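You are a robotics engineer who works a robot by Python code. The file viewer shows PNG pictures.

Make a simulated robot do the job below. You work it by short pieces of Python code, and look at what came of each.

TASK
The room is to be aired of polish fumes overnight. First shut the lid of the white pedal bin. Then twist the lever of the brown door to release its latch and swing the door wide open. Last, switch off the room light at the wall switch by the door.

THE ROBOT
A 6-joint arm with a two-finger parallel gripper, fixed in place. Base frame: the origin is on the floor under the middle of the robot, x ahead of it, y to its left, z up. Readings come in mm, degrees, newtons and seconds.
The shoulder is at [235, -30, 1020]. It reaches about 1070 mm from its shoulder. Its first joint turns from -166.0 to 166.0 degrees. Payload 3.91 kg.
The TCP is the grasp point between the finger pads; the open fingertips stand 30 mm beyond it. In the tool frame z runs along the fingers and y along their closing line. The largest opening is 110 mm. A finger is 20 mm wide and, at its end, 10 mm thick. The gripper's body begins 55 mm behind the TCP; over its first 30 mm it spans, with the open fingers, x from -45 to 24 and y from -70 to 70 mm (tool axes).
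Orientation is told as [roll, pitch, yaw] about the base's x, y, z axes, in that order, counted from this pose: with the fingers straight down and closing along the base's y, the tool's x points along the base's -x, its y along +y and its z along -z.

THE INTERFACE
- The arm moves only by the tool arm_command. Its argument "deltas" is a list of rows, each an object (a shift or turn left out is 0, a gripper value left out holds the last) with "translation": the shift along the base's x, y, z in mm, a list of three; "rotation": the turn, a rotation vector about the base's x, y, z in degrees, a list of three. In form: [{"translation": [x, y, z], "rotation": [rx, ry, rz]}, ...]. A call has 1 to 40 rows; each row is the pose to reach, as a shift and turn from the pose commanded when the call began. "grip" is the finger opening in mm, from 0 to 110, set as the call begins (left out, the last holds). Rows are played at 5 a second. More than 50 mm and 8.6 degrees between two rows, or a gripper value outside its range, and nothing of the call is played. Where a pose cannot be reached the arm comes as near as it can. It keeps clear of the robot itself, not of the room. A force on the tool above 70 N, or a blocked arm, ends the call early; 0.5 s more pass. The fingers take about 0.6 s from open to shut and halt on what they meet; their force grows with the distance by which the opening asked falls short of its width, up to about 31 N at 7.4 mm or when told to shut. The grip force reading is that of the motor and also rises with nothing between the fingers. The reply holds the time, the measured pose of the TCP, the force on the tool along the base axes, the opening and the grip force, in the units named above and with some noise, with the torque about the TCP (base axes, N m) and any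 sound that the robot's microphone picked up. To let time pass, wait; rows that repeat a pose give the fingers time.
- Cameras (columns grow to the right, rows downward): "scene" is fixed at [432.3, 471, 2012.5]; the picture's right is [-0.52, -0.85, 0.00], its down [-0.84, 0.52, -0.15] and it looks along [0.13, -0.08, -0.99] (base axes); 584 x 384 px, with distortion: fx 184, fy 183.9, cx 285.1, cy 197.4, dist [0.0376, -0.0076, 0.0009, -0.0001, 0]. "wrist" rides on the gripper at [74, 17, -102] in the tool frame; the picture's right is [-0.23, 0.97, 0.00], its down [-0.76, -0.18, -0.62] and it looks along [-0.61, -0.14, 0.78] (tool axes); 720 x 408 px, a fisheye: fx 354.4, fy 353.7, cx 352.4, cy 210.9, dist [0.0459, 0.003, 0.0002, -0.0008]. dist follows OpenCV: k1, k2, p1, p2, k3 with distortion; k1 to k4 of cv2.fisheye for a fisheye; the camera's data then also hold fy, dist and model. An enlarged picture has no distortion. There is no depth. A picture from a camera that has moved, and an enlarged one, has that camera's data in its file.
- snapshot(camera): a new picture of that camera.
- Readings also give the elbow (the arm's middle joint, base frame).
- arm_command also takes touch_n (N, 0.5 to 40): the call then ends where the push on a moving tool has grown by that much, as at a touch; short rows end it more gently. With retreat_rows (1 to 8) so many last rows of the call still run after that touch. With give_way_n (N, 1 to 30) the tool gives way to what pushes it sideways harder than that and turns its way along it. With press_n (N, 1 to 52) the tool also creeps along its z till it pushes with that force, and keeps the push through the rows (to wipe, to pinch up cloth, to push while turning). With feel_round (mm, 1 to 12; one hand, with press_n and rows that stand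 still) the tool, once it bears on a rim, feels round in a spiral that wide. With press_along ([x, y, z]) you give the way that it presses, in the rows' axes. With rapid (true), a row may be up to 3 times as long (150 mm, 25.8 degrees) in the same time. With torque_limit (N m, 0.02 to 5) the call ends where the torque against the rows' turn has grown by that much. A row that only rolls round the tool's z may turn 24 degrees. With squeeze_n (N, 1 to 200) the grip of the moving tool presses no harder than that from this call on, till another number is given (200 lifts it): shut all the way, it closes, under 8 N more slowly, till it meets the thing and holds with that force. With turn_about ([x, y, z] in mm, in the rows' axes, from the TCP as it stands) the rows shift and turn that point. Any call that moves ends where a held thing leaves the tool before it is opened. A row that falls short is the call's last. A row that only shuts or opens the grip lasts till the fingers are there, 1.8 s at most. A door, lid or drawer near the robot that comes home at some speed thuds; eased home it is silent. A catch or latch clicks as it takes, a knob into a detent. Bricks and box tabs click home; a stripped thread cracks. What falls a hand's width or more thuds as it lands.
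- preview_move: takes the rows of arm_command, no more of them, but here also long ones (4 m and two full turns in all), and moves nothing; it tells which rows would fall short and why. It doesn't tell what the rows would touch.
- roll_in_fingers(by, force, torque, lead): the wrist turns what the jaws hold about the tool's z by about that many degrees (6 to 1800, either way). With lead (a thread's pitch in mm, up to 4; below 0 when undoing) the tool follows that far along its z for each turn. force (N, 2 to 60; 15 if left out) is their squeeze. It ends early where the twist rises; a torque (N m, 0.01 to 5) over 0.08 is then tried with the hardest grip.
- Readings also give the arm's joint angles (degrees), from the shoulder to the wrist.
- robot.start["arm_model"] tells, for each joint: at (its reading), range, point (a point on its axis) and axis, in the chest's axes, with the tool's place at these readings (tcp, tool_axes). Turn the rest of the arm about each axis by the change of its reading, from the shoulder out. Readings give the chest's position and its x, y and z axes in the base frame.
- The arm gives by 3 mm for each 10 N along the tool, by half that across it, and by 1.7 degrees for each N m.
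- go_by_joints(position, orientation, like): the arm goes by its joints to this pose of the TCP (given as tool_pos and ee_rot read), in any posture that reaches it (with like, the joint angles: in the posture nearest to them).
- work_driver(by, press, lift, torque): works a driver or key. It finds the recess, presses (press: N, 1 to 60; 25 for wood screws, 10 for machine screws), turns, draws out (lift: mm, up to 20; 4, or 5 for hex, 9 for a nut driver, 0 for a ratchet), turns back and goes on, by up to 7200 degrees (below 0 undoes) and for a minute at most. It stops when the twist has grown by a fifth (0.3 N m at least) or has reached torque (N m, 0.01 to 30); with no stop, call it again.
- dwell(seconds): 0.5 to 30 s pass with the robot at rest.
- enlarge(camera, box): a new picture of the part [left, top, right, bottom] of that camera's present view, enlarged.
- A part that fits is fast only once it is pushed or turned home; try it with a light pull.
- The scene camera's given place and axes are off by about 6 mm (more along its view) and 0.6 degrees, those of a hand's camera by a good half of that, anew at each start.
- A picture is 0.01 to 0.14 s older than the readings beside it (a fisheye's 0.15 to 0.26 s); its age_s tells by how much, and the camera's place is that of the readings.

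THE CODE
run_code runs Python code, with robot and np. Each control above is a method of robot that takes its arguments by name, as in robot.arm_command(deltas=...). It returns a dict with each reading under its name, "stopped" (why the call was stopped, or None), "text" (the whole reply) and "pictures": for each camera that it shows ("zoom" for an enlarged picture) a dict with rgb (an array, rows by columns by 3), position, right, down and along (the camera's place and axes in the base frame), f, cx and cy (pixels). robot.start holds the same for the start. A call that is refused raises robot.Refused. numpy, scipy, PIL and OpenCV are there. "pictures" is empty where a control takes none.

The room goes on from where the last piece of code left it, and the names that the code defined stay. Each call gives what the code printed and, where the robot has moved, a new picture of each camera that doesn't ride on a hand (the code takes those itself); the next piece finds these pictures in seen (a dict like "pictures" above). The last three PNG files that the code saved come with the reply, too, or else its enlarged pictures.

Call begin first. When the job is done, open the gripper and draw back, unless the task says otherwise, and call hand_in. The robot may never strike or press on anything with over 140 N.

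Request:
begin()

```text
The code runs in /workdir/runs/start0.
time: 0.0
tool_pos: [484.2, 87.4, 1289.2]
ee_rot: [0.0, 0.0, 0.0]
wrist_force: [-0.7, 0.5, -0.6]
ft_torque: [0.01, 0.04, -0.02]
gripper_width: 110.3
gripper_force: 0.0
joint angles: [-25.2, -26.1, 0.0, 112.3, 0.0, 93.8, 25.2]
elbow: [97.1, -96.9, 1422.2]
chest position: [236.1, -0.1, 1019.9]
chest axes: [[1.0, 0.0, -0.0001], [0.0, 1.0, 0.0], [0.0001, 0.0, 1.0]]
at 0 s; pictures: scene
```

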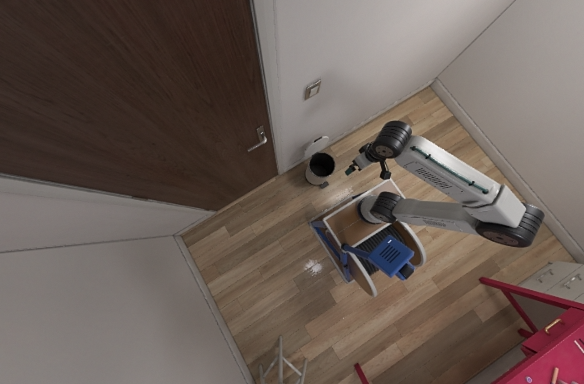

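```python
import json
print({k:v for k,v in robot.start.items() if k not in('pictures','text')})
from PIL import Image
def save(p,name,s=1):
    im=Image.fromarray(p['rgb'] if isinstance(p,dict) else p)
    if s!=1: im=im.resize((int(im.width*s),int(im.height*s)),Image.LANCZOS)
    im.save(name)
r=robot.snapshot(camera='wrist'); print(r.keys()); w=r['pictures']['wrist']; print({k:v for k,v in w.items() if k!='rgb'})
save(w,'w.png')
z=robot.enlarge(camera='scene',box=[230,60,380,200]); save(z['pictures']['zoom'],'z.png'); print({k:v for k,v in z['pictures']['zoom'].items() if k!='rgb'})
s=robot.snapshot(camera='scene')['pictures']['scene']; save(s,'s.png',2.5); print({k:v for k,v in s.items() if k!='rgb'})
```

```text
{'stopped': None, 'time': 0.0, 'tool_pos': [484.2, 87.4, 1289.2], 'ee_rot': [0.0, 0.0, 0.0], 'wrist_force': [-0.7, 0.5, -0.6], 'ft_torque': [0.01, 0.04, -0.02], 'gripper_width': 110.3, 'gripper_force': 0.0, 'joint angles': [-25.2, -26.1, 0.0, 112.3, 0.0, 93.8, 25.2], 'elbow': [97.1, -96.9, 1422.2], 'chest position': [236.1, -0.1, 1019.9], 'chest axes': [[1.0, 0.0, -0.0001], [0.0, 1.0, 0.0], [0.0001, 0.0, 1.0]], 'arm_model': {'at': [-25.18, -26.11, 0.0, 112.27, 0.0, 93.82, 25.18], 'range': [[-164.0, 164.0], [-84.0, 118.0], [0.0, 0.0], [2.0, 147.0], [-164.0, 164.0], [-115.0, 115.0], [-172.0, 172.0]], 'point': [[-0.1, -30.0, -149.9], [-0.1, -30.0, 0.1], [-51.5, -54.2, 115.9], [-137.7, -94.7, 404.4], [-16.0, -37.5, 454.9], [248.1, 86.7, 474.5], [248.1, 86.7, 404.5]], 'axis': [[0.0001, 0.0, -1.0], [-0.4255, 0.905, 0.0], [0.0, 0.0, 0.0], [-0.4255, 0.905, 0.0], [0.9029, 0.4245, 0.0669], [-0.4255, 0.905, -0.0001], [0.0002, 0.0, -1.0]], 'slides': [False, False, False, False, False, False, False], 'tcp': [248.1, 86.7, 269.5], 'tool_axes': [[-1.0, 0.0001, -0.0002], [0.0001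, 1.0, 0.0], [0.0002, 0.0, -1.0]]}}
dict_keys(['stopped', 'text', 'taken', 'pictures'])
{'position': array([ 408.8,  104.7, 1390.8]), 'right': array([0.2269, 0.9739, 0.001 ]), 'down': array([ 0.7603, -0.1778,  0.6247]), 'along': array([ 0.6086, -0.141 , -0.7809]), 'f': 354.4, 'cx': 352.4, 'cy': 210.9, 'fy': 353.7, 'dist': array([ 0.0459,  0.003 ,  0.0002, -0.0008]), 'model': 'fisheye', 'age_s': 0.207}
{'position': array([ 432.3,  471. , 2012.5]), 'right': array([-0.5244, -0.8515,  0.    ]), 'down': array([-0.842 ,  0.5186, -0.1487]), 'along': array([ 0.1266, -0.078 , -0.9889]), 'f': 514.1, 'cx': 237.2, 'cy': 377.7, 'age_s': 0.103}
{'position': array([ 432.3,  471. , 2012.5]), 'right': array([-0.5244, -0.8515,  0.    ]), 'down': array([-0.842 ,  0.5186, -0.1487]), 'along': array([ 0.1266, -0.078 , -0.9889]), 'f': 184.0, 'cx': 285.1, 'cy': 197.4, 'fy': 183.9, 'dist': array([ 0.0376, -0.0076,  0.0009, -0.0001,  0.    ]), 'model': 'radial', 'age_s': 0.103}
at 0 s; pictures: w.png, z.png, s.png
```

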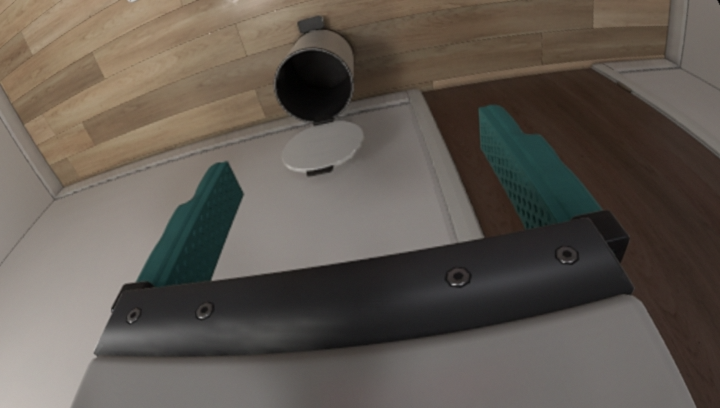

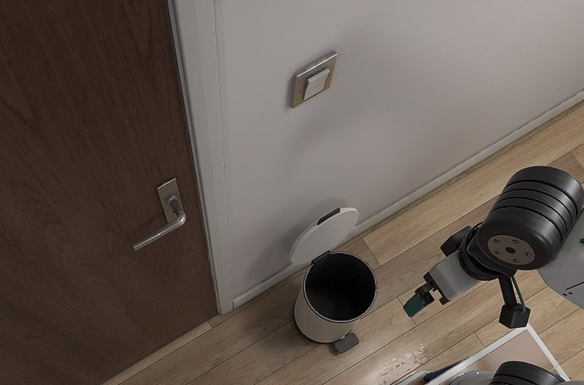

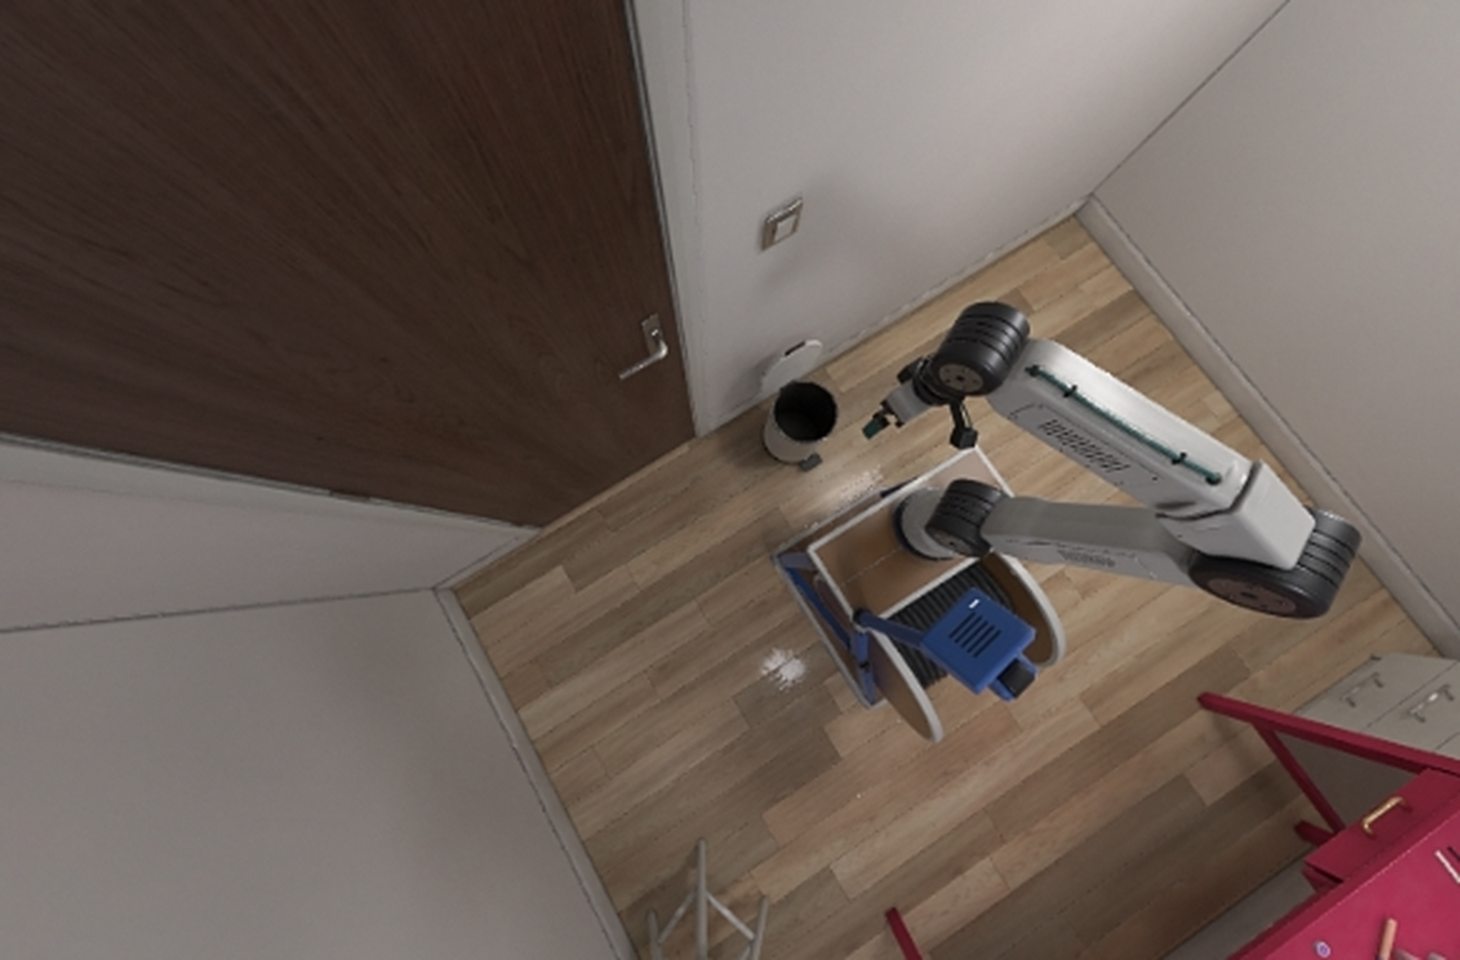

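```python
import cv2
from scipy.spatial.transform import Rotation as Rot
np.set_printoptions(precision=1,suppress=True)
def ray(p,u,v):
    K=np.array([[p['f'],0,p['cx']],[0,p.get('fy',p['f']),p['cy']],[0,0,1.]])
    pt=np.array([[[u,v]]],float)
    m=p.get('model')
    if m=='fisheye': n=cv2.fisheye.undistortPoints(pt,K,np.array(p['dist'],float))[0,0]
    elif m=='radial': n=cv2.undistortPointsIter(pt,K,np.array(p['dist'],float),None,None,(3,100,1e-9))[0,0]
    else: n=np.array([(u-p['cx'])/p['f'],(v-p['cy'])/p['f']])
    d=n[0]*np.array(p['right'])+n[1]*np.array(p['down'])+np.array(p['along'])
    return np.array(p['position'],float),d/np.linalg.norm(d)
def proj(p,X):
    X=np.atleast_2d(np.array(X,float))-p['position']
    c=np.stack([X@p['right'],X@p['down'],X@p['along']],1)
    K=np.array([[p['f'],0,p['cx']],[0,p.get('fy',p['f']),p['cy']],[0,0,1.]])
    m=p.get('model')
    if m=='fisheye': return cv2.fisheye.projectPoints(c[None],np.zeros(3),np.zeros(3),K,np.array(p['dist'],float))[0][0]
    D=np.array(p['dist'],float) if m=='radial' else np.zeros(5)
    return cv2.projectPoints(c,np.zeros(3),np.zeros(3),K,D)[0][:,0]
def onplane(p,u,v,ax=2,val=0):
    o,d=ray(p,u,v); return o+d*(val-o[ax])/d[ax]
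def tri(*rays):
    A=np.zeros((3,3));b=np.zeros(3)
    for o,d in rays:
        M=np.eye(3)-np.outer(d,d);A+=M;b+=M@o
    X=np.linalg.solve(A,b)
    return X,[round(float(np.linalg.norm(np.cross(X-o,d))),1) for o,d in rays]
s0=s; w0=w; z0=z['pictures']['zoom']
for n,(u,v) in dict(door_latch=(695,437),door_hinge=(541,527),cornerL=(455,590),cornerR=(1076,216),wall=(835,368),pedal=(810,462)).items():
    print(n,onplane(s,u/2.5-.3,v/2.5-.3))
print('z door', onplane(z0,219,315), onplane(z0,104,381),onplane(z0,234,309),onplane(z0,584,101))
print('w door',onplane(w,421,91),onplane(w,591,66))
print('pedal',tri(ray(z0,346,343),ray(w,313,24)))
print('rim c',tri(ray(z0,340,286),ray(w,313,85)))
print('lid top',tri(ray(z0,329,215),ray(w,320,171)))
print('lid c',tri(ray(z0,324,236),ray(w,323,147)))
zz=robot.enlarge(camera='wrist',box=[230,0,410,190])['pictures']['zoom']; save(zz,'z.png',2)
zz2=robot.enlarge(camera='scene',box=[290,125,350,195])['pictures']['zoom']; save(zz2,'z2.png',2)
zz3=robot.enlarge(camera='scene',box=[280,160,440,310])['pictures']['zoom']; save(zz3,'z3.png',2)
```

```text
door_latch [956.  246.3   0. ]
door_hinge [ 961.2 1027.3    0. ]
cornerL [ 915.3 1460.     0. ]
cornerR [  925.9 -1845.2     0. ]
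wall [ 897.  -470.6    0. ]
pedal [ 588.1 -131.     0. ]
z door [946.1 240.7   0. ] [954.9 767.7   0. ] [935.7 176.1   0. ] [  932.8 -1591.7     0. ]
w door [943.  270.2   0. ] [ 936.5 1058.4    0. ]
pedal (array([556.3, -53. , 255.8]), [6.3, 6.3])
rim c (array([704.5, -81. , 430.4]), [12.5, 12.5])
lid top (array([861.3, -92.2, 638.2]), [12.7, 12.7])
lid c (array([842.8, -83.7, 545.6]), [11.0, 11.0])
at 0 s; pictures: z.png, z2.png, z3.png
```

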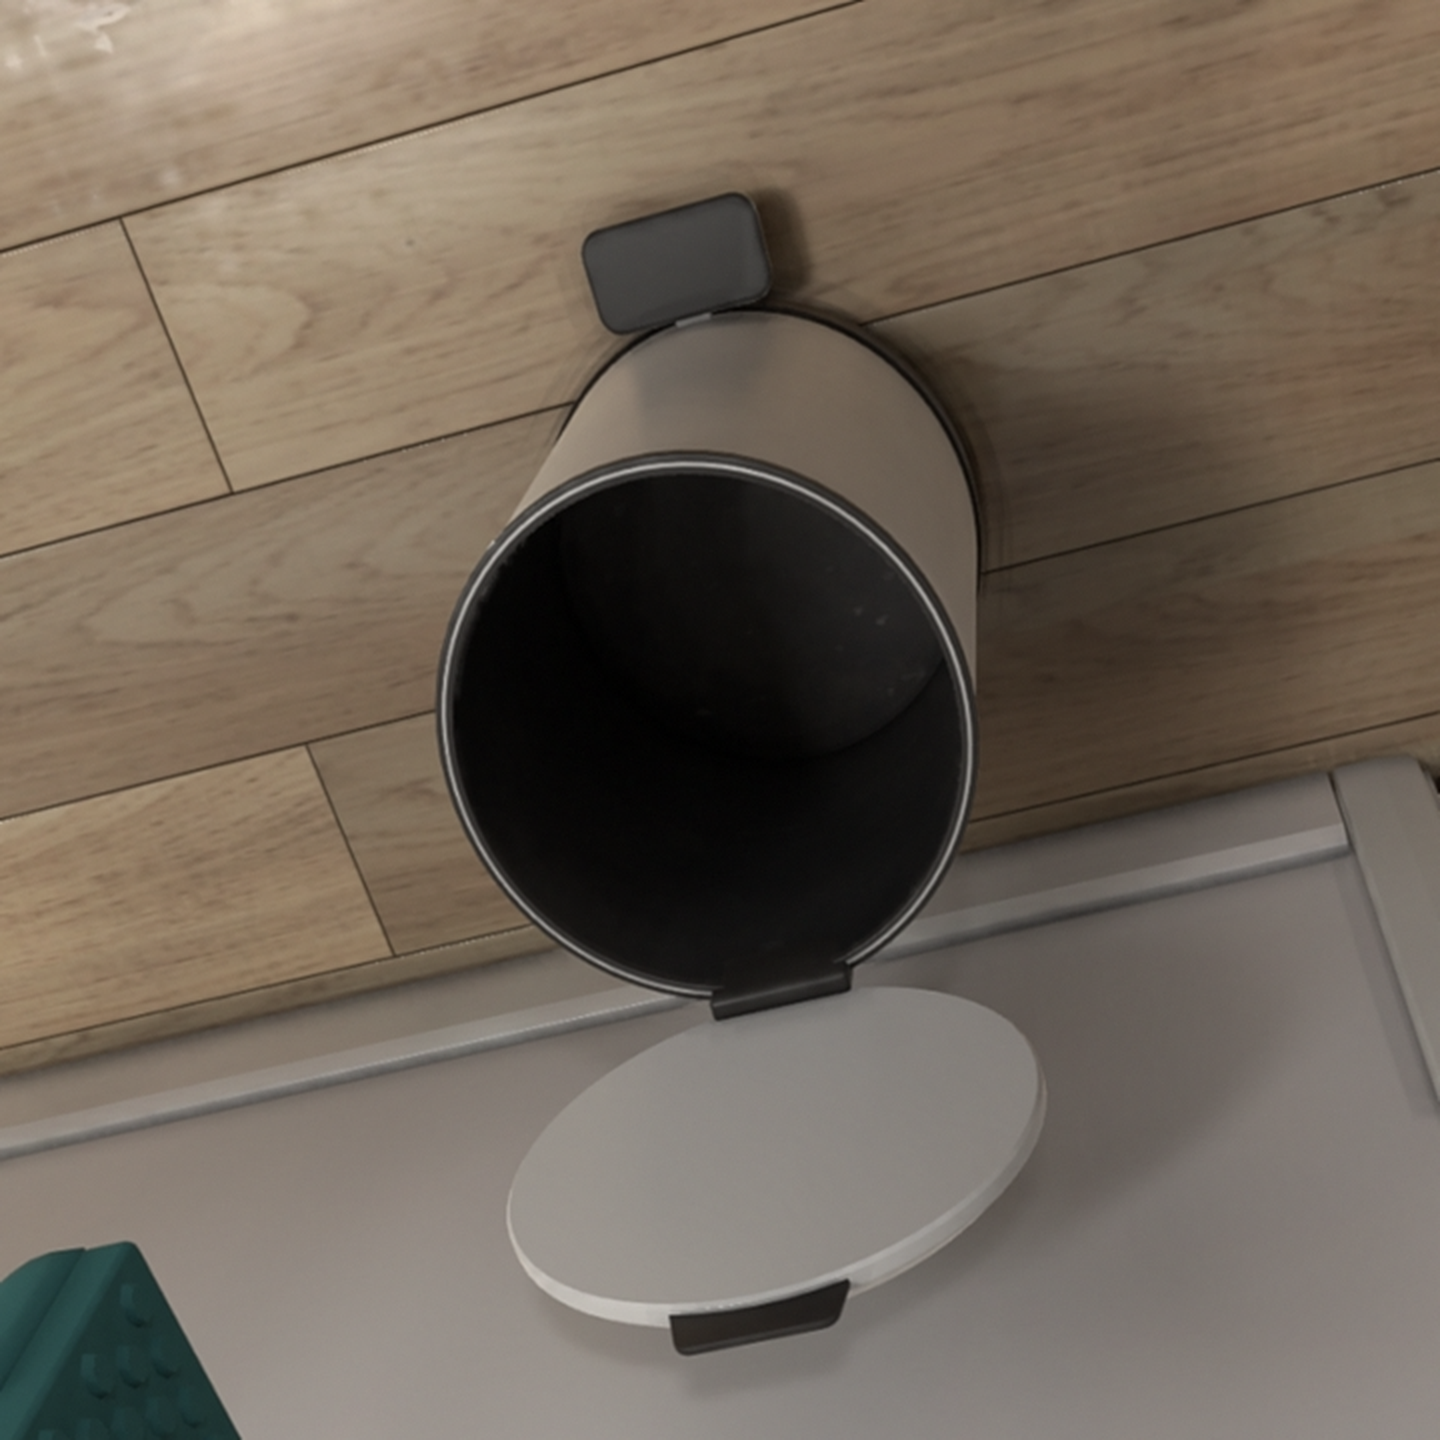

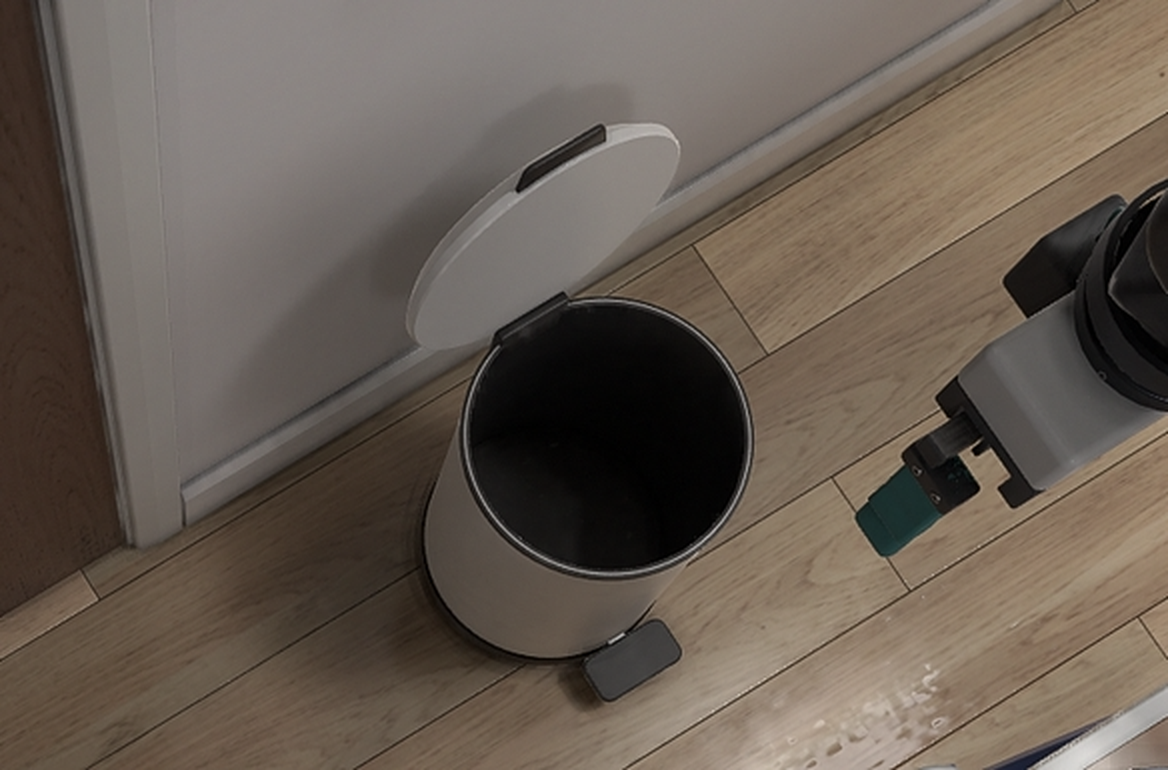

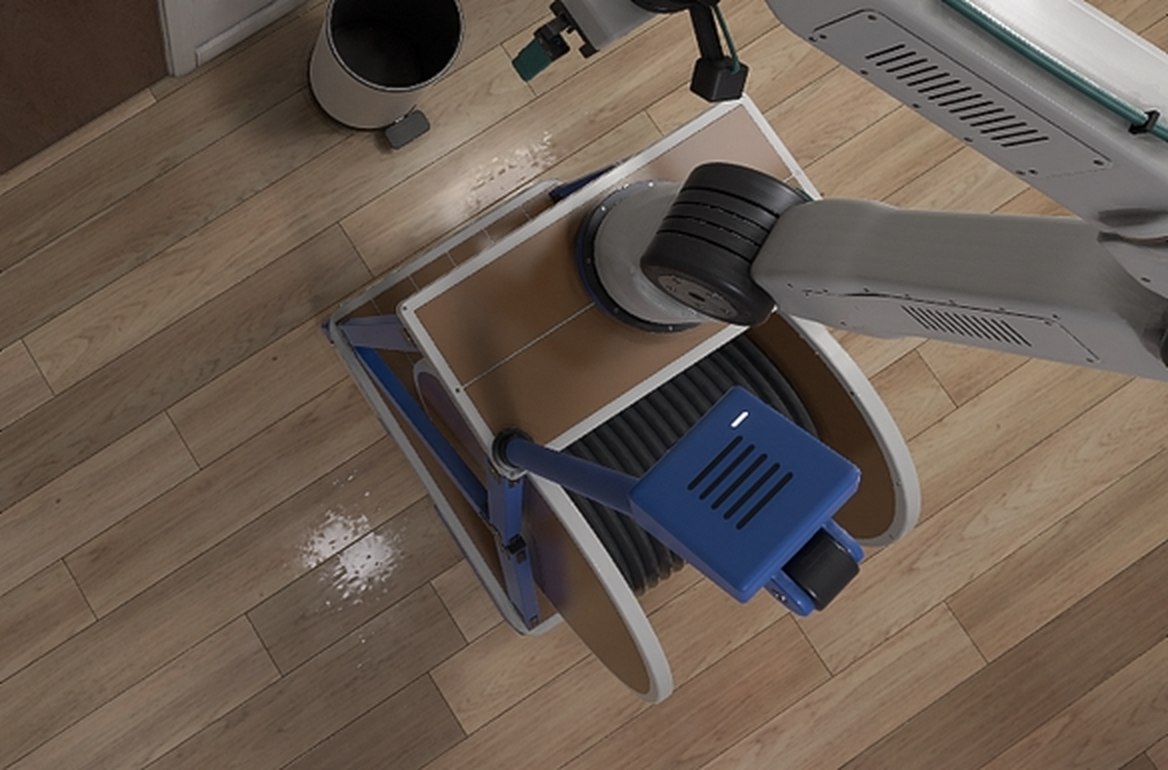

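```python
R0=np.diag([-1.,1,-1])
def RofE(e): return Rot.from_euler('xyz',e,degrees=True).as_matrix()@R0
def EofR(R): return Rot.from_matrix(R@R0).as_euler('xyz',degrees=True)
state=dict(robot.start)
def upd(r):
    global state
    state=r; return r
def cur(): return np.array(state['tool_pos'],float),RofE(state['ee_rot'])
def brief(r):
    print('t',r['time'],'pos',r['tool_pos'],'rot',r['ee_rot'],'F',r['wrist_force'],'T',r['ft_torque'],'w',r['gripper_width'],'gf',r['gripper_force'],'stop',r['stopped'])
    print('   q',r.get('joint angles'),'elbow',r.get('elbow'), {k:v for k,v in r.items() if 'sound' in k or 'heard' in k})
def rows_through(poses,step=40,rstep=7):
    p0,Rr0=cur(); rows=[]; pa,Ra=p0,Rr0
    for p,R in poses:
        p=np.array(p,float); R=Ra if R is None else R
        rv=Rot.from_matrix(R@Ra.T).as_rotvec()
        n=max(1,int(np.ceil(np.linalg.norm(p-pa)/step)),int(np.ceil(np.degrees(np.linalg.norm(rv))/rstep)))
        for i in range(1,n+1):
            t=i/n; Ri=Rot.from_rotvec(rv*t).as_matrix()@Ra
            rows.append(dict(translation=[float(x) for x in pa+(p-pa)*t-p0],rotation=[float(x) for x in Rot.from_matrix(Ri@Rr0.T).as_rotvec(degrees=True)]))
        pa,Ra=p,R
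    return rows
def path(poses,step=40,rstep=7,hold=0,show=True,**kw):
    rows=rows_through(poses,step,rstep); rows+= [rows[-1]]*hold
    r=upd(robot.arm_command(deltas=rows,**kw))
    if show: brief(r)
    return r
def move(p,R=None,**kw): return path([(p,R)],**kw)
def prev(poses,step=40,rstep=7):
    r=robot.preview_move(deltas=rows_through(poses,step,rstep)); print(r['text']); return r
def wsnap():
    return robot.snapshot(camera='wrist')['pictures']['wrist']
def zoom(cam,box,name=None,s=1):
    p=robot.enlarge(camera=cam,box=[int(b) for b in box])['pictures']['zoom']
    if name: save(p,name,s)
    return p
def wzoom_at(X,half,name=None,s=1):
    w=wsnap(); u,v=proj(w,X)[0]
    u=np.clip(u,half,720-half); v=np.clip(v,half,408-half)
    return zoom('wrist',[u-half,v-half,u+half,v+half],name,s)
zA=zz
r=move([560,-300,1100],RofE([0,0,0]),hold=2); print(r['text'])
w1=wsnap(); save(w1,'w.png',1.5)
zB=wzoom_at([750,-100,450],115,'z.png',1.5); print({k:v for k,v in zB.items() if k!='rgb'},zB['rgb'].shape)
```

```text
t 2.9 pos [559.1, -305.4, 1099.3] rot [0.0, 0.0, 0.0] F [-1.1, -0.3, -0.4] T [0.03, -0.02, 0.01] w 110.3 gf 0.0 stop None
   q [40.5, -2.9, 0.0, 118.3, 0.0, 64.6, -40.5] elbow [251.3, -43.2, 1452.6] {}
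time: 2.9
tool_pos: [559.1, -305.4, 1099.3]
ee_rot: [0.0, 0.0, 0.0]
wrist_force: [-1.1, -0.3, -0.4]
mean force: [0.32, -0.91, -0.43]
ft_torque: [0.03, -0.02, 0.01]
gripper_width: 110.3
gripper_force: 0.0
joint angles: [40.5, -2.9, 0.0, 118.3, 0.0, 64.6, -40.5]
elbow: [251.3, -43.2, 1452.6]
joints allow a turn about the tool's z of: [210.0, -130.0]
chest position: [236.1, -0.2, 1019.9]
chest axes: [[1.0, 0.0, -0.0001], [0.0, 1.0, 0.0001], [0.0001, -0.0001, 1.0]]
{'position': array([ 484.4, -288.1, 1200.2]), 'right': array([0.2, 1. , 0. ]), 'down': array([ 0.8, -0.2,  0.6]), 'along': array([ 0.6, -0.1, -0.8]), 'f': 865.5, 'cx': 14.6, 'cy': 665.3, 'age_s': 0.213} (720, 720, 3)
at 3 s; pictures: scene, w.png, z.png
```

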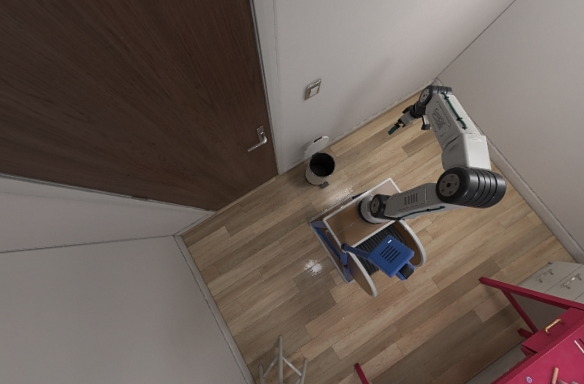

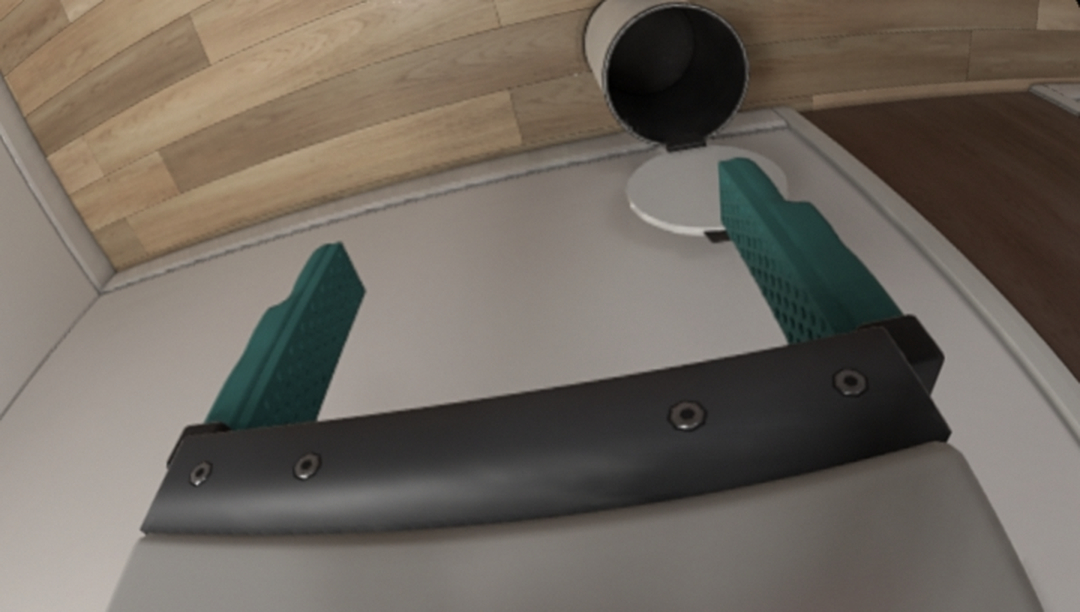

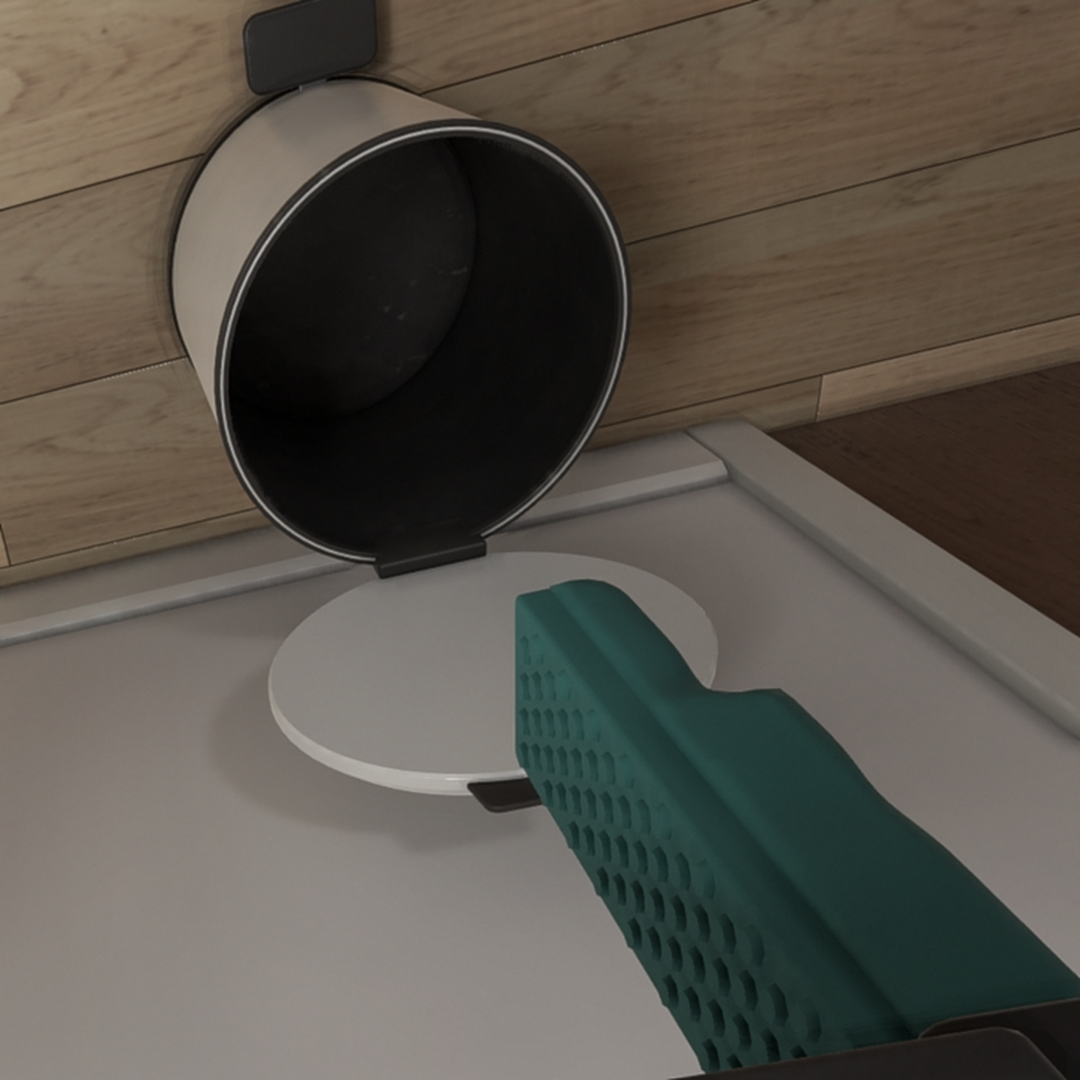

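```python
def rs(p,u,v,s=1): return ray(p,(u+.5)/s-.5,(v+.5)/s-.5)
print('hingeL',tri(rs(zA,716,1020,2),rs(zB,380,577,1.5)))
print('hingeR',tri(rs(zA,850,989,2),rs(zB,486,553,1.5)))
print('tab base L',tri(rs(zA,670,1316,2),rs(zB,467,783,1.5)))
print('tab tip L',tri(rs(zA,680,1354,2),rs(zB,491,811,1.5)))
print('frame foot',tri(rs(zA,1329,772,2),rs(zB,684,430,1.5)))
print('skirt top',tri(rs(zA,1350,850,2),rs(zB,728,480,1.5)))
print('pedal link',tri(rs(zA,692,319,2),rs(zB,313,85,1.5)))
r=upd(robot.dwell(seconds=0.5)); brief(r)
```

```text
hingeL (array([ 853.5, -125.7,  344.1]), [1.4, 1.4])
hingeR (array([851.9, -56.9, 346.4]), [1.3, 1.3])
tab base L (array([ 876.2, -131.4,  580.3]), [0.5, 0.5])
tab tip L (array([ 880.2, -125.7,  605.4]), [0.5, 0.5])
frame foot (array([932.8, 211. ,  -9.1]), [1.9, 1.9])
skirt top (array([945.3, 209.7,  88.2]), [0.9, 0.9])
pedal link (array([603.7, -91.3,  21.6]), [1.3, 1.3])
t 3.4 pos [559.2, -305.3, 1099.3] rot [0.0, 0.0, 0.0] F [0.4, 0.1, -0.5] T [-0.01, 0.03, -0.04] w 110.3 gf 0.1 stop None
   q [40.4, -2.9, 0.0, 118.3, 0.0, 64.6, -40.4] elbow [251.3, -43.2, 1452.6] {}
at 3 s; pictures: scene
```

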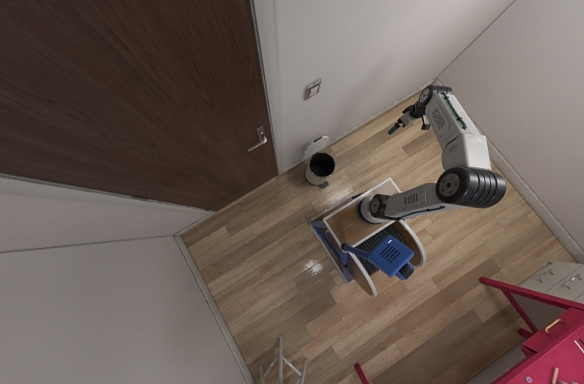

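```python
def Ry(a): return Rot.from_euler('y',a,degrees=True).as_matrix()
def Rz(a): return Rot.from_euler('z',a,degrees=True).as_matrix()
def Rx(a): return Rot.from_euler('x',a,degrees=True).as_matrix()
def Rlid(phi): return Ry(-phi)@Rz(90)@R0
prev([([740,-91,790],Rlid(20))])
prev([([740,-91,790],Rlid(20)),([875,-91,620],Rlid(20)),([670,-91,550],Rlid(35)),([570,-91,350],Rlid(45))],step=200,rstep=40)
r=move([740,-91,790],Rlid(20),hold=2)
w2=wsnap(); save(w2,'w.png',1.5)
zC=wzoom_at([870,-91,520],130,'z.png',1.5)
```

```text
every row is in reach
would fall short: row 4, 5, 6, 7, 8, 9 (row 4: joint 6 at its end (1 is at the shoulder); short by 36.0 mm and 1.0 degrees; another posture of the arm reaches the last pose)
t 7.4 pos [740.6, -85.7, 789.8] rot [-19.8, 0.2, 89.9] F [0.0, -0.3, -1.0] T [0.0, 0.01, 0.03] w 110.3 gf 0.1 stop None
   q [7.1, 29.8, 0.0, 129.7, 70.8, 2.4, -167.4] elbow [484.0, -62.2, 1370.9] {}
at 7 s; pictures: scene, w.png, z.png
```

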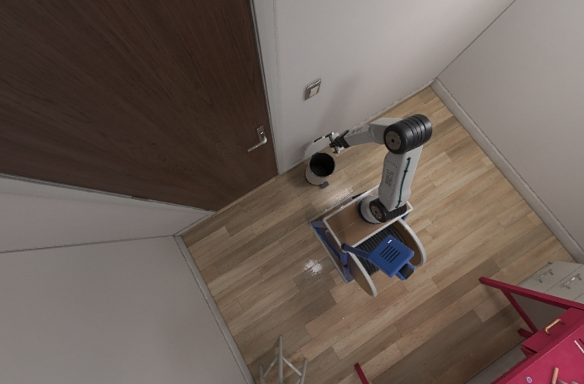

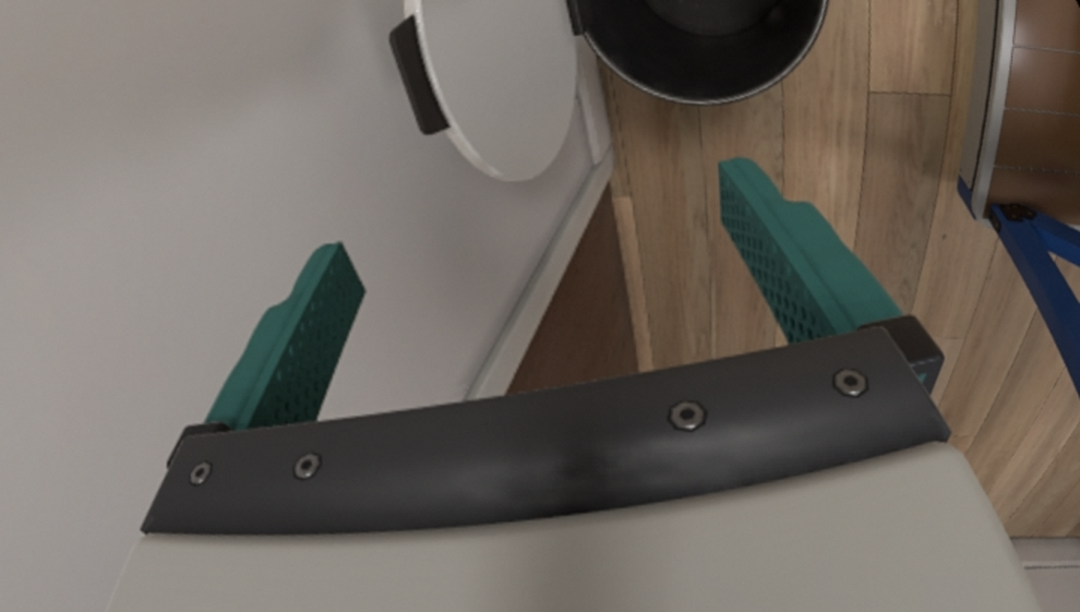

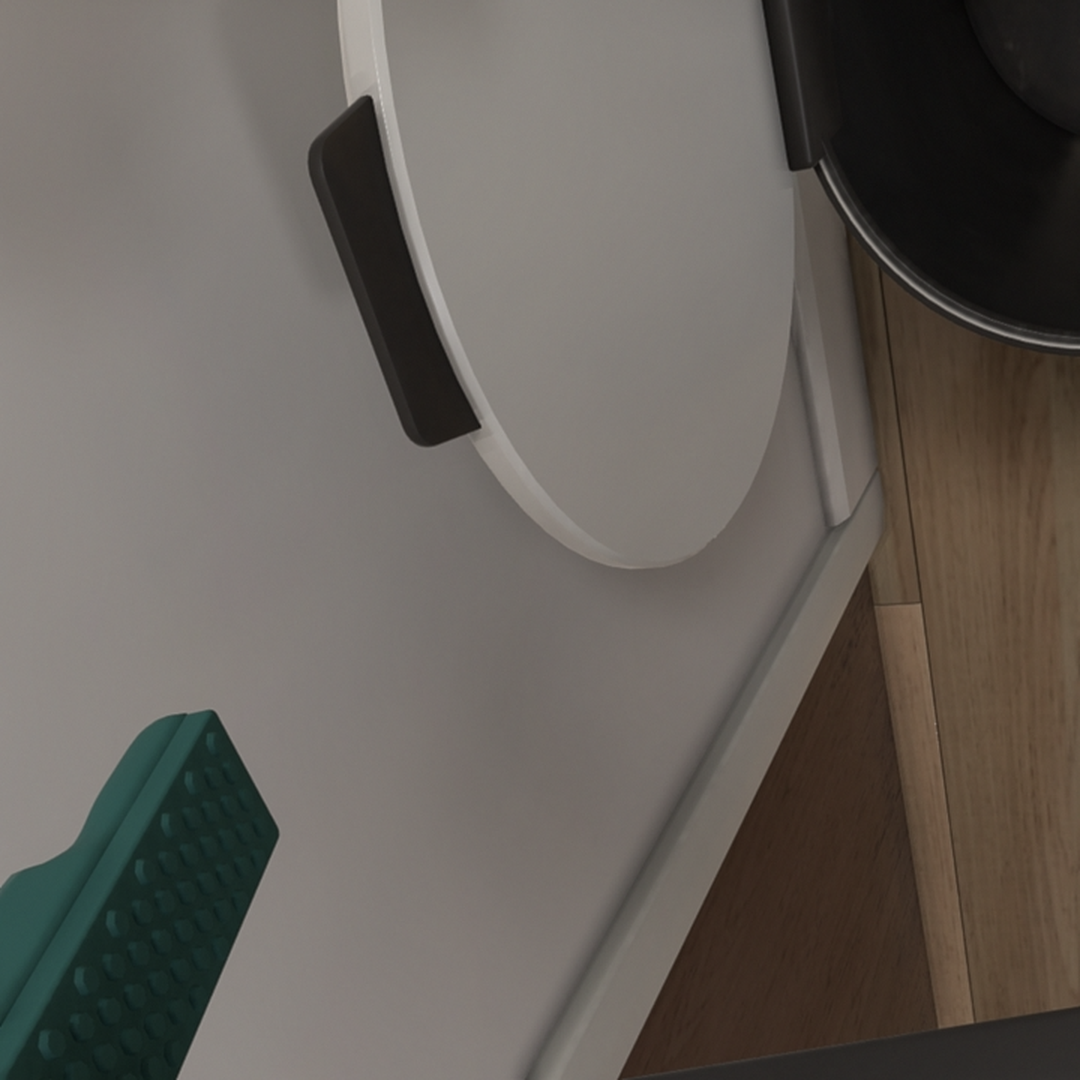

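```python
print('tab base L',tri(rs(zA,670,1316,2),rs(zB,467,783,1.5),rs(zC,372,97,1.5)))
print('tab base R',tri(rs(zA,850,1280,2),rs(zC,481,427,1.5)))
print('tab tip L',tri(rs(zA,680,1352,2),rs(zB,491,809,1.5),rs(zC,314,150,1.5)))
print('tab tip R',tri(rs(zA,836,1322,2),rs(zC,418,443,1.5)))
print('hingeR',tri(rs(zA,850,989,2),rs(zB,486,553,1.5),rs(zC,792,169,1.5)))
print('frame foot',tri(rs(zA,1329,772,2),rs(zB,684,430,1.5),rs(zC,878,467,1.5)))
# rim circle fit
from scipy.optimize import least_squares
rimA=[(690,452),(436,700),(978,740),(560,950),(520,517),(880,535),(900,925)]
rimB=[(450,120),(214,385),(632,290),(290,537),(570,155),(270,222),(560,478)]
rimC=[(1060,355),(900,288),(840,212)]
def res(x):
    out=[]
    for p,s_,pts in((zA,2,rimA),(zB,1.5,rimB),(zC,1.5,rimC)):
        for u,v in pts:
            o,d=rs(p,u,v,s_); X=o+d*(x[2]-o[2])/d[2]; out.append(np.hypot(X[0]-x[0],X[1]-x[1])-x[3])
    return out
f=least_squares(res,[730,-91,340,120]); print('rim',f.x,np.array(res(f.x)))
am=robot.start['arm_model']; chest=np.array(robot.start['chest position'])
idx=[0,1,3,4,5,6]
def FK(q,full=False):
    T=np.eye(4); pts=[]
    for i in idx:
        a=np.array(am['axis'][i],float); a/=np.linalg.norm(a); p=np.array(am['point'][i])+chest
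        pts.append((T@np.r_[p,1])[:3])
        Rm=Rot.from_rotvec(a*np.radians(q[i]-am['at'][i])).as_matrix()
        A=np.eye(4);A[:3,:3]=Rm;A[:3,3]=p-Rm@p; T=T@A
    p=(T@np.r_[np.array(am['tcp'])+chest,1])[:3]; R=T[:3,:3]@np.array(am['tool_axes']).T
    return (p,R,pts) if full else (p,R)
def IK(p,R,q0):
    def f(x):
        q=np.zeros(7);q[idx]=x; P,RR=FK(q)
        return np.r_[P-p,Rot.from_matrix(RR@R.T).as_rotvec()*300,(x-np.array(q0)[idx])*1e-3]
    o=least_squares(f,np.array(q0,float)[idx]); q=np.zeros(7); q[idx]=o.x
    return q,float(np.linalg.norm(o.fun[:6]))
print(FK(state['joint angles'])[0],state['tool_pos'])
def Rl(p,phi):
    az=np.degrees(np.arctan2(p[1]+30,p[0]-236)); return Rz(az)@Rlid(phi)
q=[7,30,0,130,0,0,-90]
for p,phi in [([740,-91,790],20),([850,-91,690],20),([875,-91,620],20),([760,-91,600],28),([670,-91,550],35),([600,-91,450],40),([570,-91,350],45)]:
    q,e=IK(np.array(p,float),Rl(p,phi),q); print(p,phi,q,round(e,1),[x.round() for x in FK(q,True)[2][2:5]])
print('cart',onplane(w2,985/1.5,10/1.5,2,150),tri(rs(w2,975,215,1.5),rs(zz3,333,310,2)))
```

```text
tab base L (array([ 878.5, -133.8,  578.6]), [1.7, 3.3, 5.0])
tab base R (array([884.7, -56.1, 569.7]), [1.3, 1.3])
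tab tip L (array([ 881.9, -128.1,  603.3]), [1.9, 3.5, 5.3])
tab tip R (array([888.7, -62.1, 595.1]), [1.8, 1.8])
hingeR (array([855.8, -59.4, 337.8]), [1.6, 4.9, 5.8])
frame foot (array([939.4, 212. , -28.9]), [2.7, 6.6, 7.1])
rim [727.3 -93.6 333.7 123.9] [-0.9 -2.2  2.5  2.3 -2.8 -1.3  0.6  1.2  0.7  2.8  0.   2.7  1.5  1.1
 -5.4 -1.8 -1.1]
[741.2 -84.9 791.4] [740.6, -85.7, 789.8]
[740, -91, 790] 20 [  6.9  29.9   0.  129.9  -3.    0.2 -87. ] 0.0 [array([ 485.,  -60., 1372.]), array([ 570.,  -70., 1257.]), array([670., -83., 983.])]
[850, -91, 690] 20 [  5.7  49.3   0.  109.5  -0.4   1.1 -89.6] 0.0 [array([ 587.,  -65., 1269.]), array([ 675.,  -74., 1155.]), array([780., -84., 883.])]
[875, -91, 620] 20 [  5.4  59.2   0.  101.5   0.7  -0.7 -90.7] 0.0 [array([ 625.,  -67., 1205.]), array([ 709.,  -75., 1089.]), array([805., -84., 813.])]
[760, -91, 600] 28 [  6.6  58.3   0.  121.4   0.  -27.7 -90. ] 0.0 [array([ 621.,  -75., 1211.]), array([ 663.,  -80., 1074.]), array([664., -80., 781.])]
[670, -91, 550] 35 [  8.   68.4   0.  129.7   0.  -53.1 -90. ] 0.0 [array([ 647.,  -88., 1140.]), array([644., -87., 996.]), array([554., -75., 718.])]
[600, -91, 450] 40 [  9.5  88.1   0.  124.1   0.  -72.2 -90. ] 0.0 [array([ 661., -101.,  993.]), array([624., -95., 855.]), array([470., -69., 607.])]
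[570, -91, 350] 45 [ 10.3 104.6   0.  110.2   0.  -79.8 -90. ] 0.0 [array([ 635., -103.,  872.]), array([591., -95., 735.]), array([427., -65., 495.])]
cart [370.4 -48.  150. ] (array([348.8, 234.4, 171.4]), [1.4, 1.4])
at 7 s; pictures: none, as the robot has not moved
```

```python
p=np.array([740,-91,790.]); R=Rl(p,27)
r=upd(robot.go_by_joints(position=p.tolist(),orientation=EofR(R).tolist(),like=[6.9,30,0,130,0,-7,-90])); brief(r)
p=np.array([845,-93,665.]); r=move(p,Rl(p,27),hold=3,grip=34,step=25)
w3=wsnap(); save(w3,'w.png',1.5)
zD=wzoom_at([880,-93,590],140,'z.png',1.5)
```

```text
t 9.6 pos [740.9, -91.0, 790.9] rot [-26.9, 0.0, 83.0] F [0.3, -0.3, 0.4] T [0.0, 0.0, 0.04] w 110.3 gf 0.0 stop None
   q [6.8, 29.9, 0.0, 133.0, 0.5, -9.8, -90.4] elbow [485.8, -59.1, 1370.5] {}
t 11.7 pos [845.0, -94.2, 665.3] rot [-27.1, 0.2, 83.9] F [0.5, -0.2, 0.7] T [0.0, -0.02, 0.01] w 34.1 gf 0.1 stop None
   q [5.9, 52.3, 0.0, 112.4, 1.2, -11.9, -91.2] elbow [599.5, -67.4, 1252.8] {}
at 12 s; pictures: scene, w.png, z.png
```

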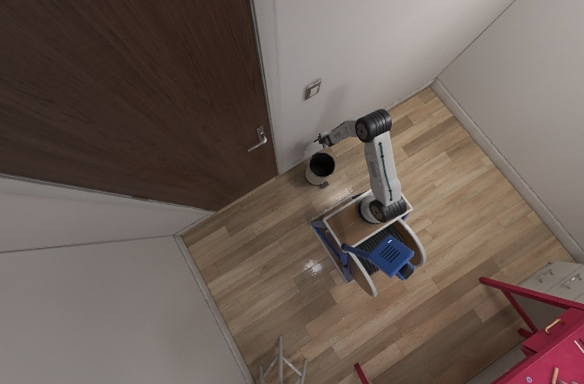

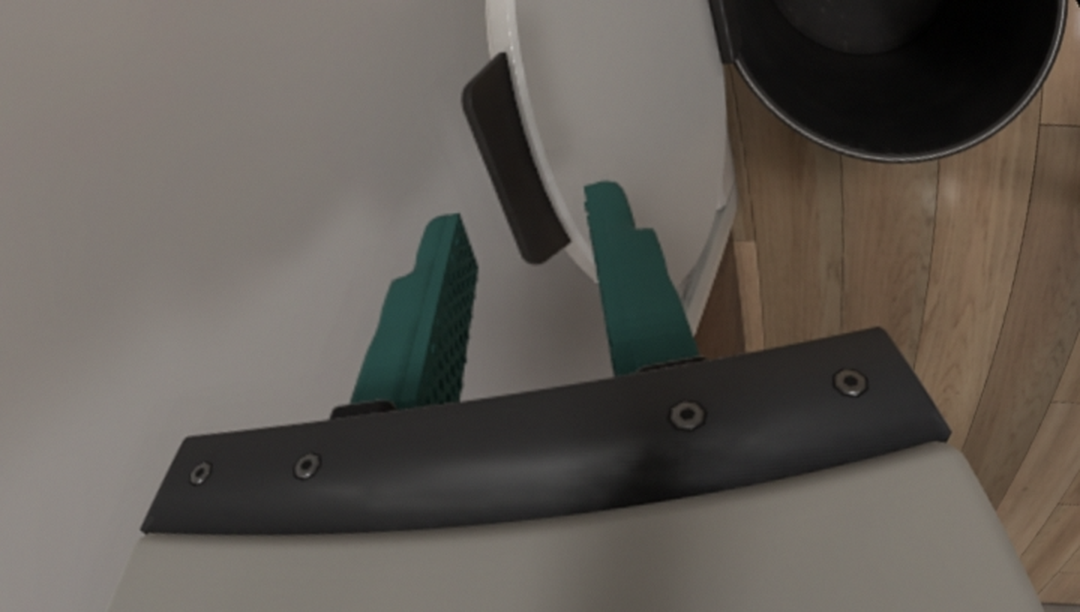

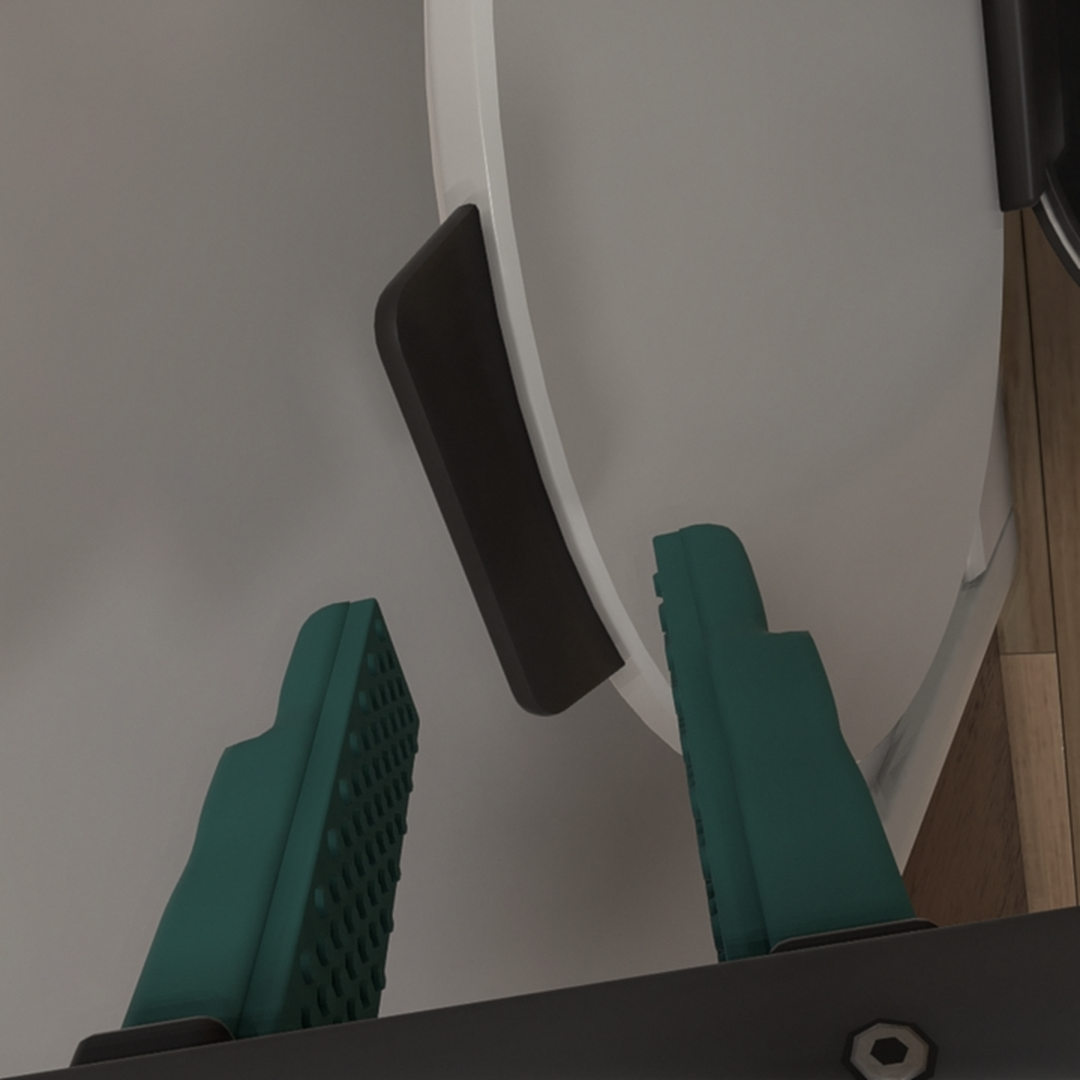

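```python
print('tab base L',tri(rs(zC,372,97,1.5),rs(zD,477,206,1.5)),tri(rs(zA,670,1316,2),rs(zB,467,783,1.5),rs(zD,477,206,1.5)))
print('tab base R',tri(rs(zC,481,427,1.5),rs(zD,625,663,1.5)),tri(rs(zA,850,1280,2),rs(zD,625,663,1.5)))
print('tab tip L',tri(rs(zC,314,150,1.5),rs(zD,385,305,1.5)))
print('tab tip R',tri(rs(zC,418,443,1.5),rs(zD,530,710,1.5)))
print('hingeR',tri(rs(zC,792,169,1.5),rs(zD,1002,210,1.5)),tri(rs(zA,850,989,2),rs(zB,486,553,1.5),rs(zD,1002,210,1.5)))
P,R=cur()
for y in(-17,17):
  for x in (-10,10): print(x,y,proj(zD,P+R@np.array([x,y,30]))*1.5)
print(R[:,0],R[:,1],R[:,2])
```

```text
tab base L (array([ 872.3, -139. ,  592.1]), [0.1, 0.1]) (array([ 879.3, -133.4,  577.2]), [1.1, 3.3, 4.3])
tab base R (array([873.2, -62.6, 590. ]), [0.2, 0.2]) (array([880.3, -54.6, 576.5]), [0.9, 0.9])
tab tip L (array([ 878.4, -133.5,  611.9]), [0.2, 0.2])
tab tip R (array([879.4, -67.6, 611.8]), [0.3, 0.3])
hingeR (array([849.5, -69.1, 360. ]), [0.0, 0.0]) (array([854.7, -59. , 338.4]), [2.1, 4.1, 5.0])
-10 -17 [[402.3 733. ]]
10 -17 [[355.9 603.6]]
-10 17 [[649.8 684.4]]
10 17 [[623.1 546.5]]
[-0.1 -1.   0. ] [-0.9  0.1 -0.5] [ 0.5 -0.1 -0.9]
at 12 s; pictures: none, as the robot has not moved
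```

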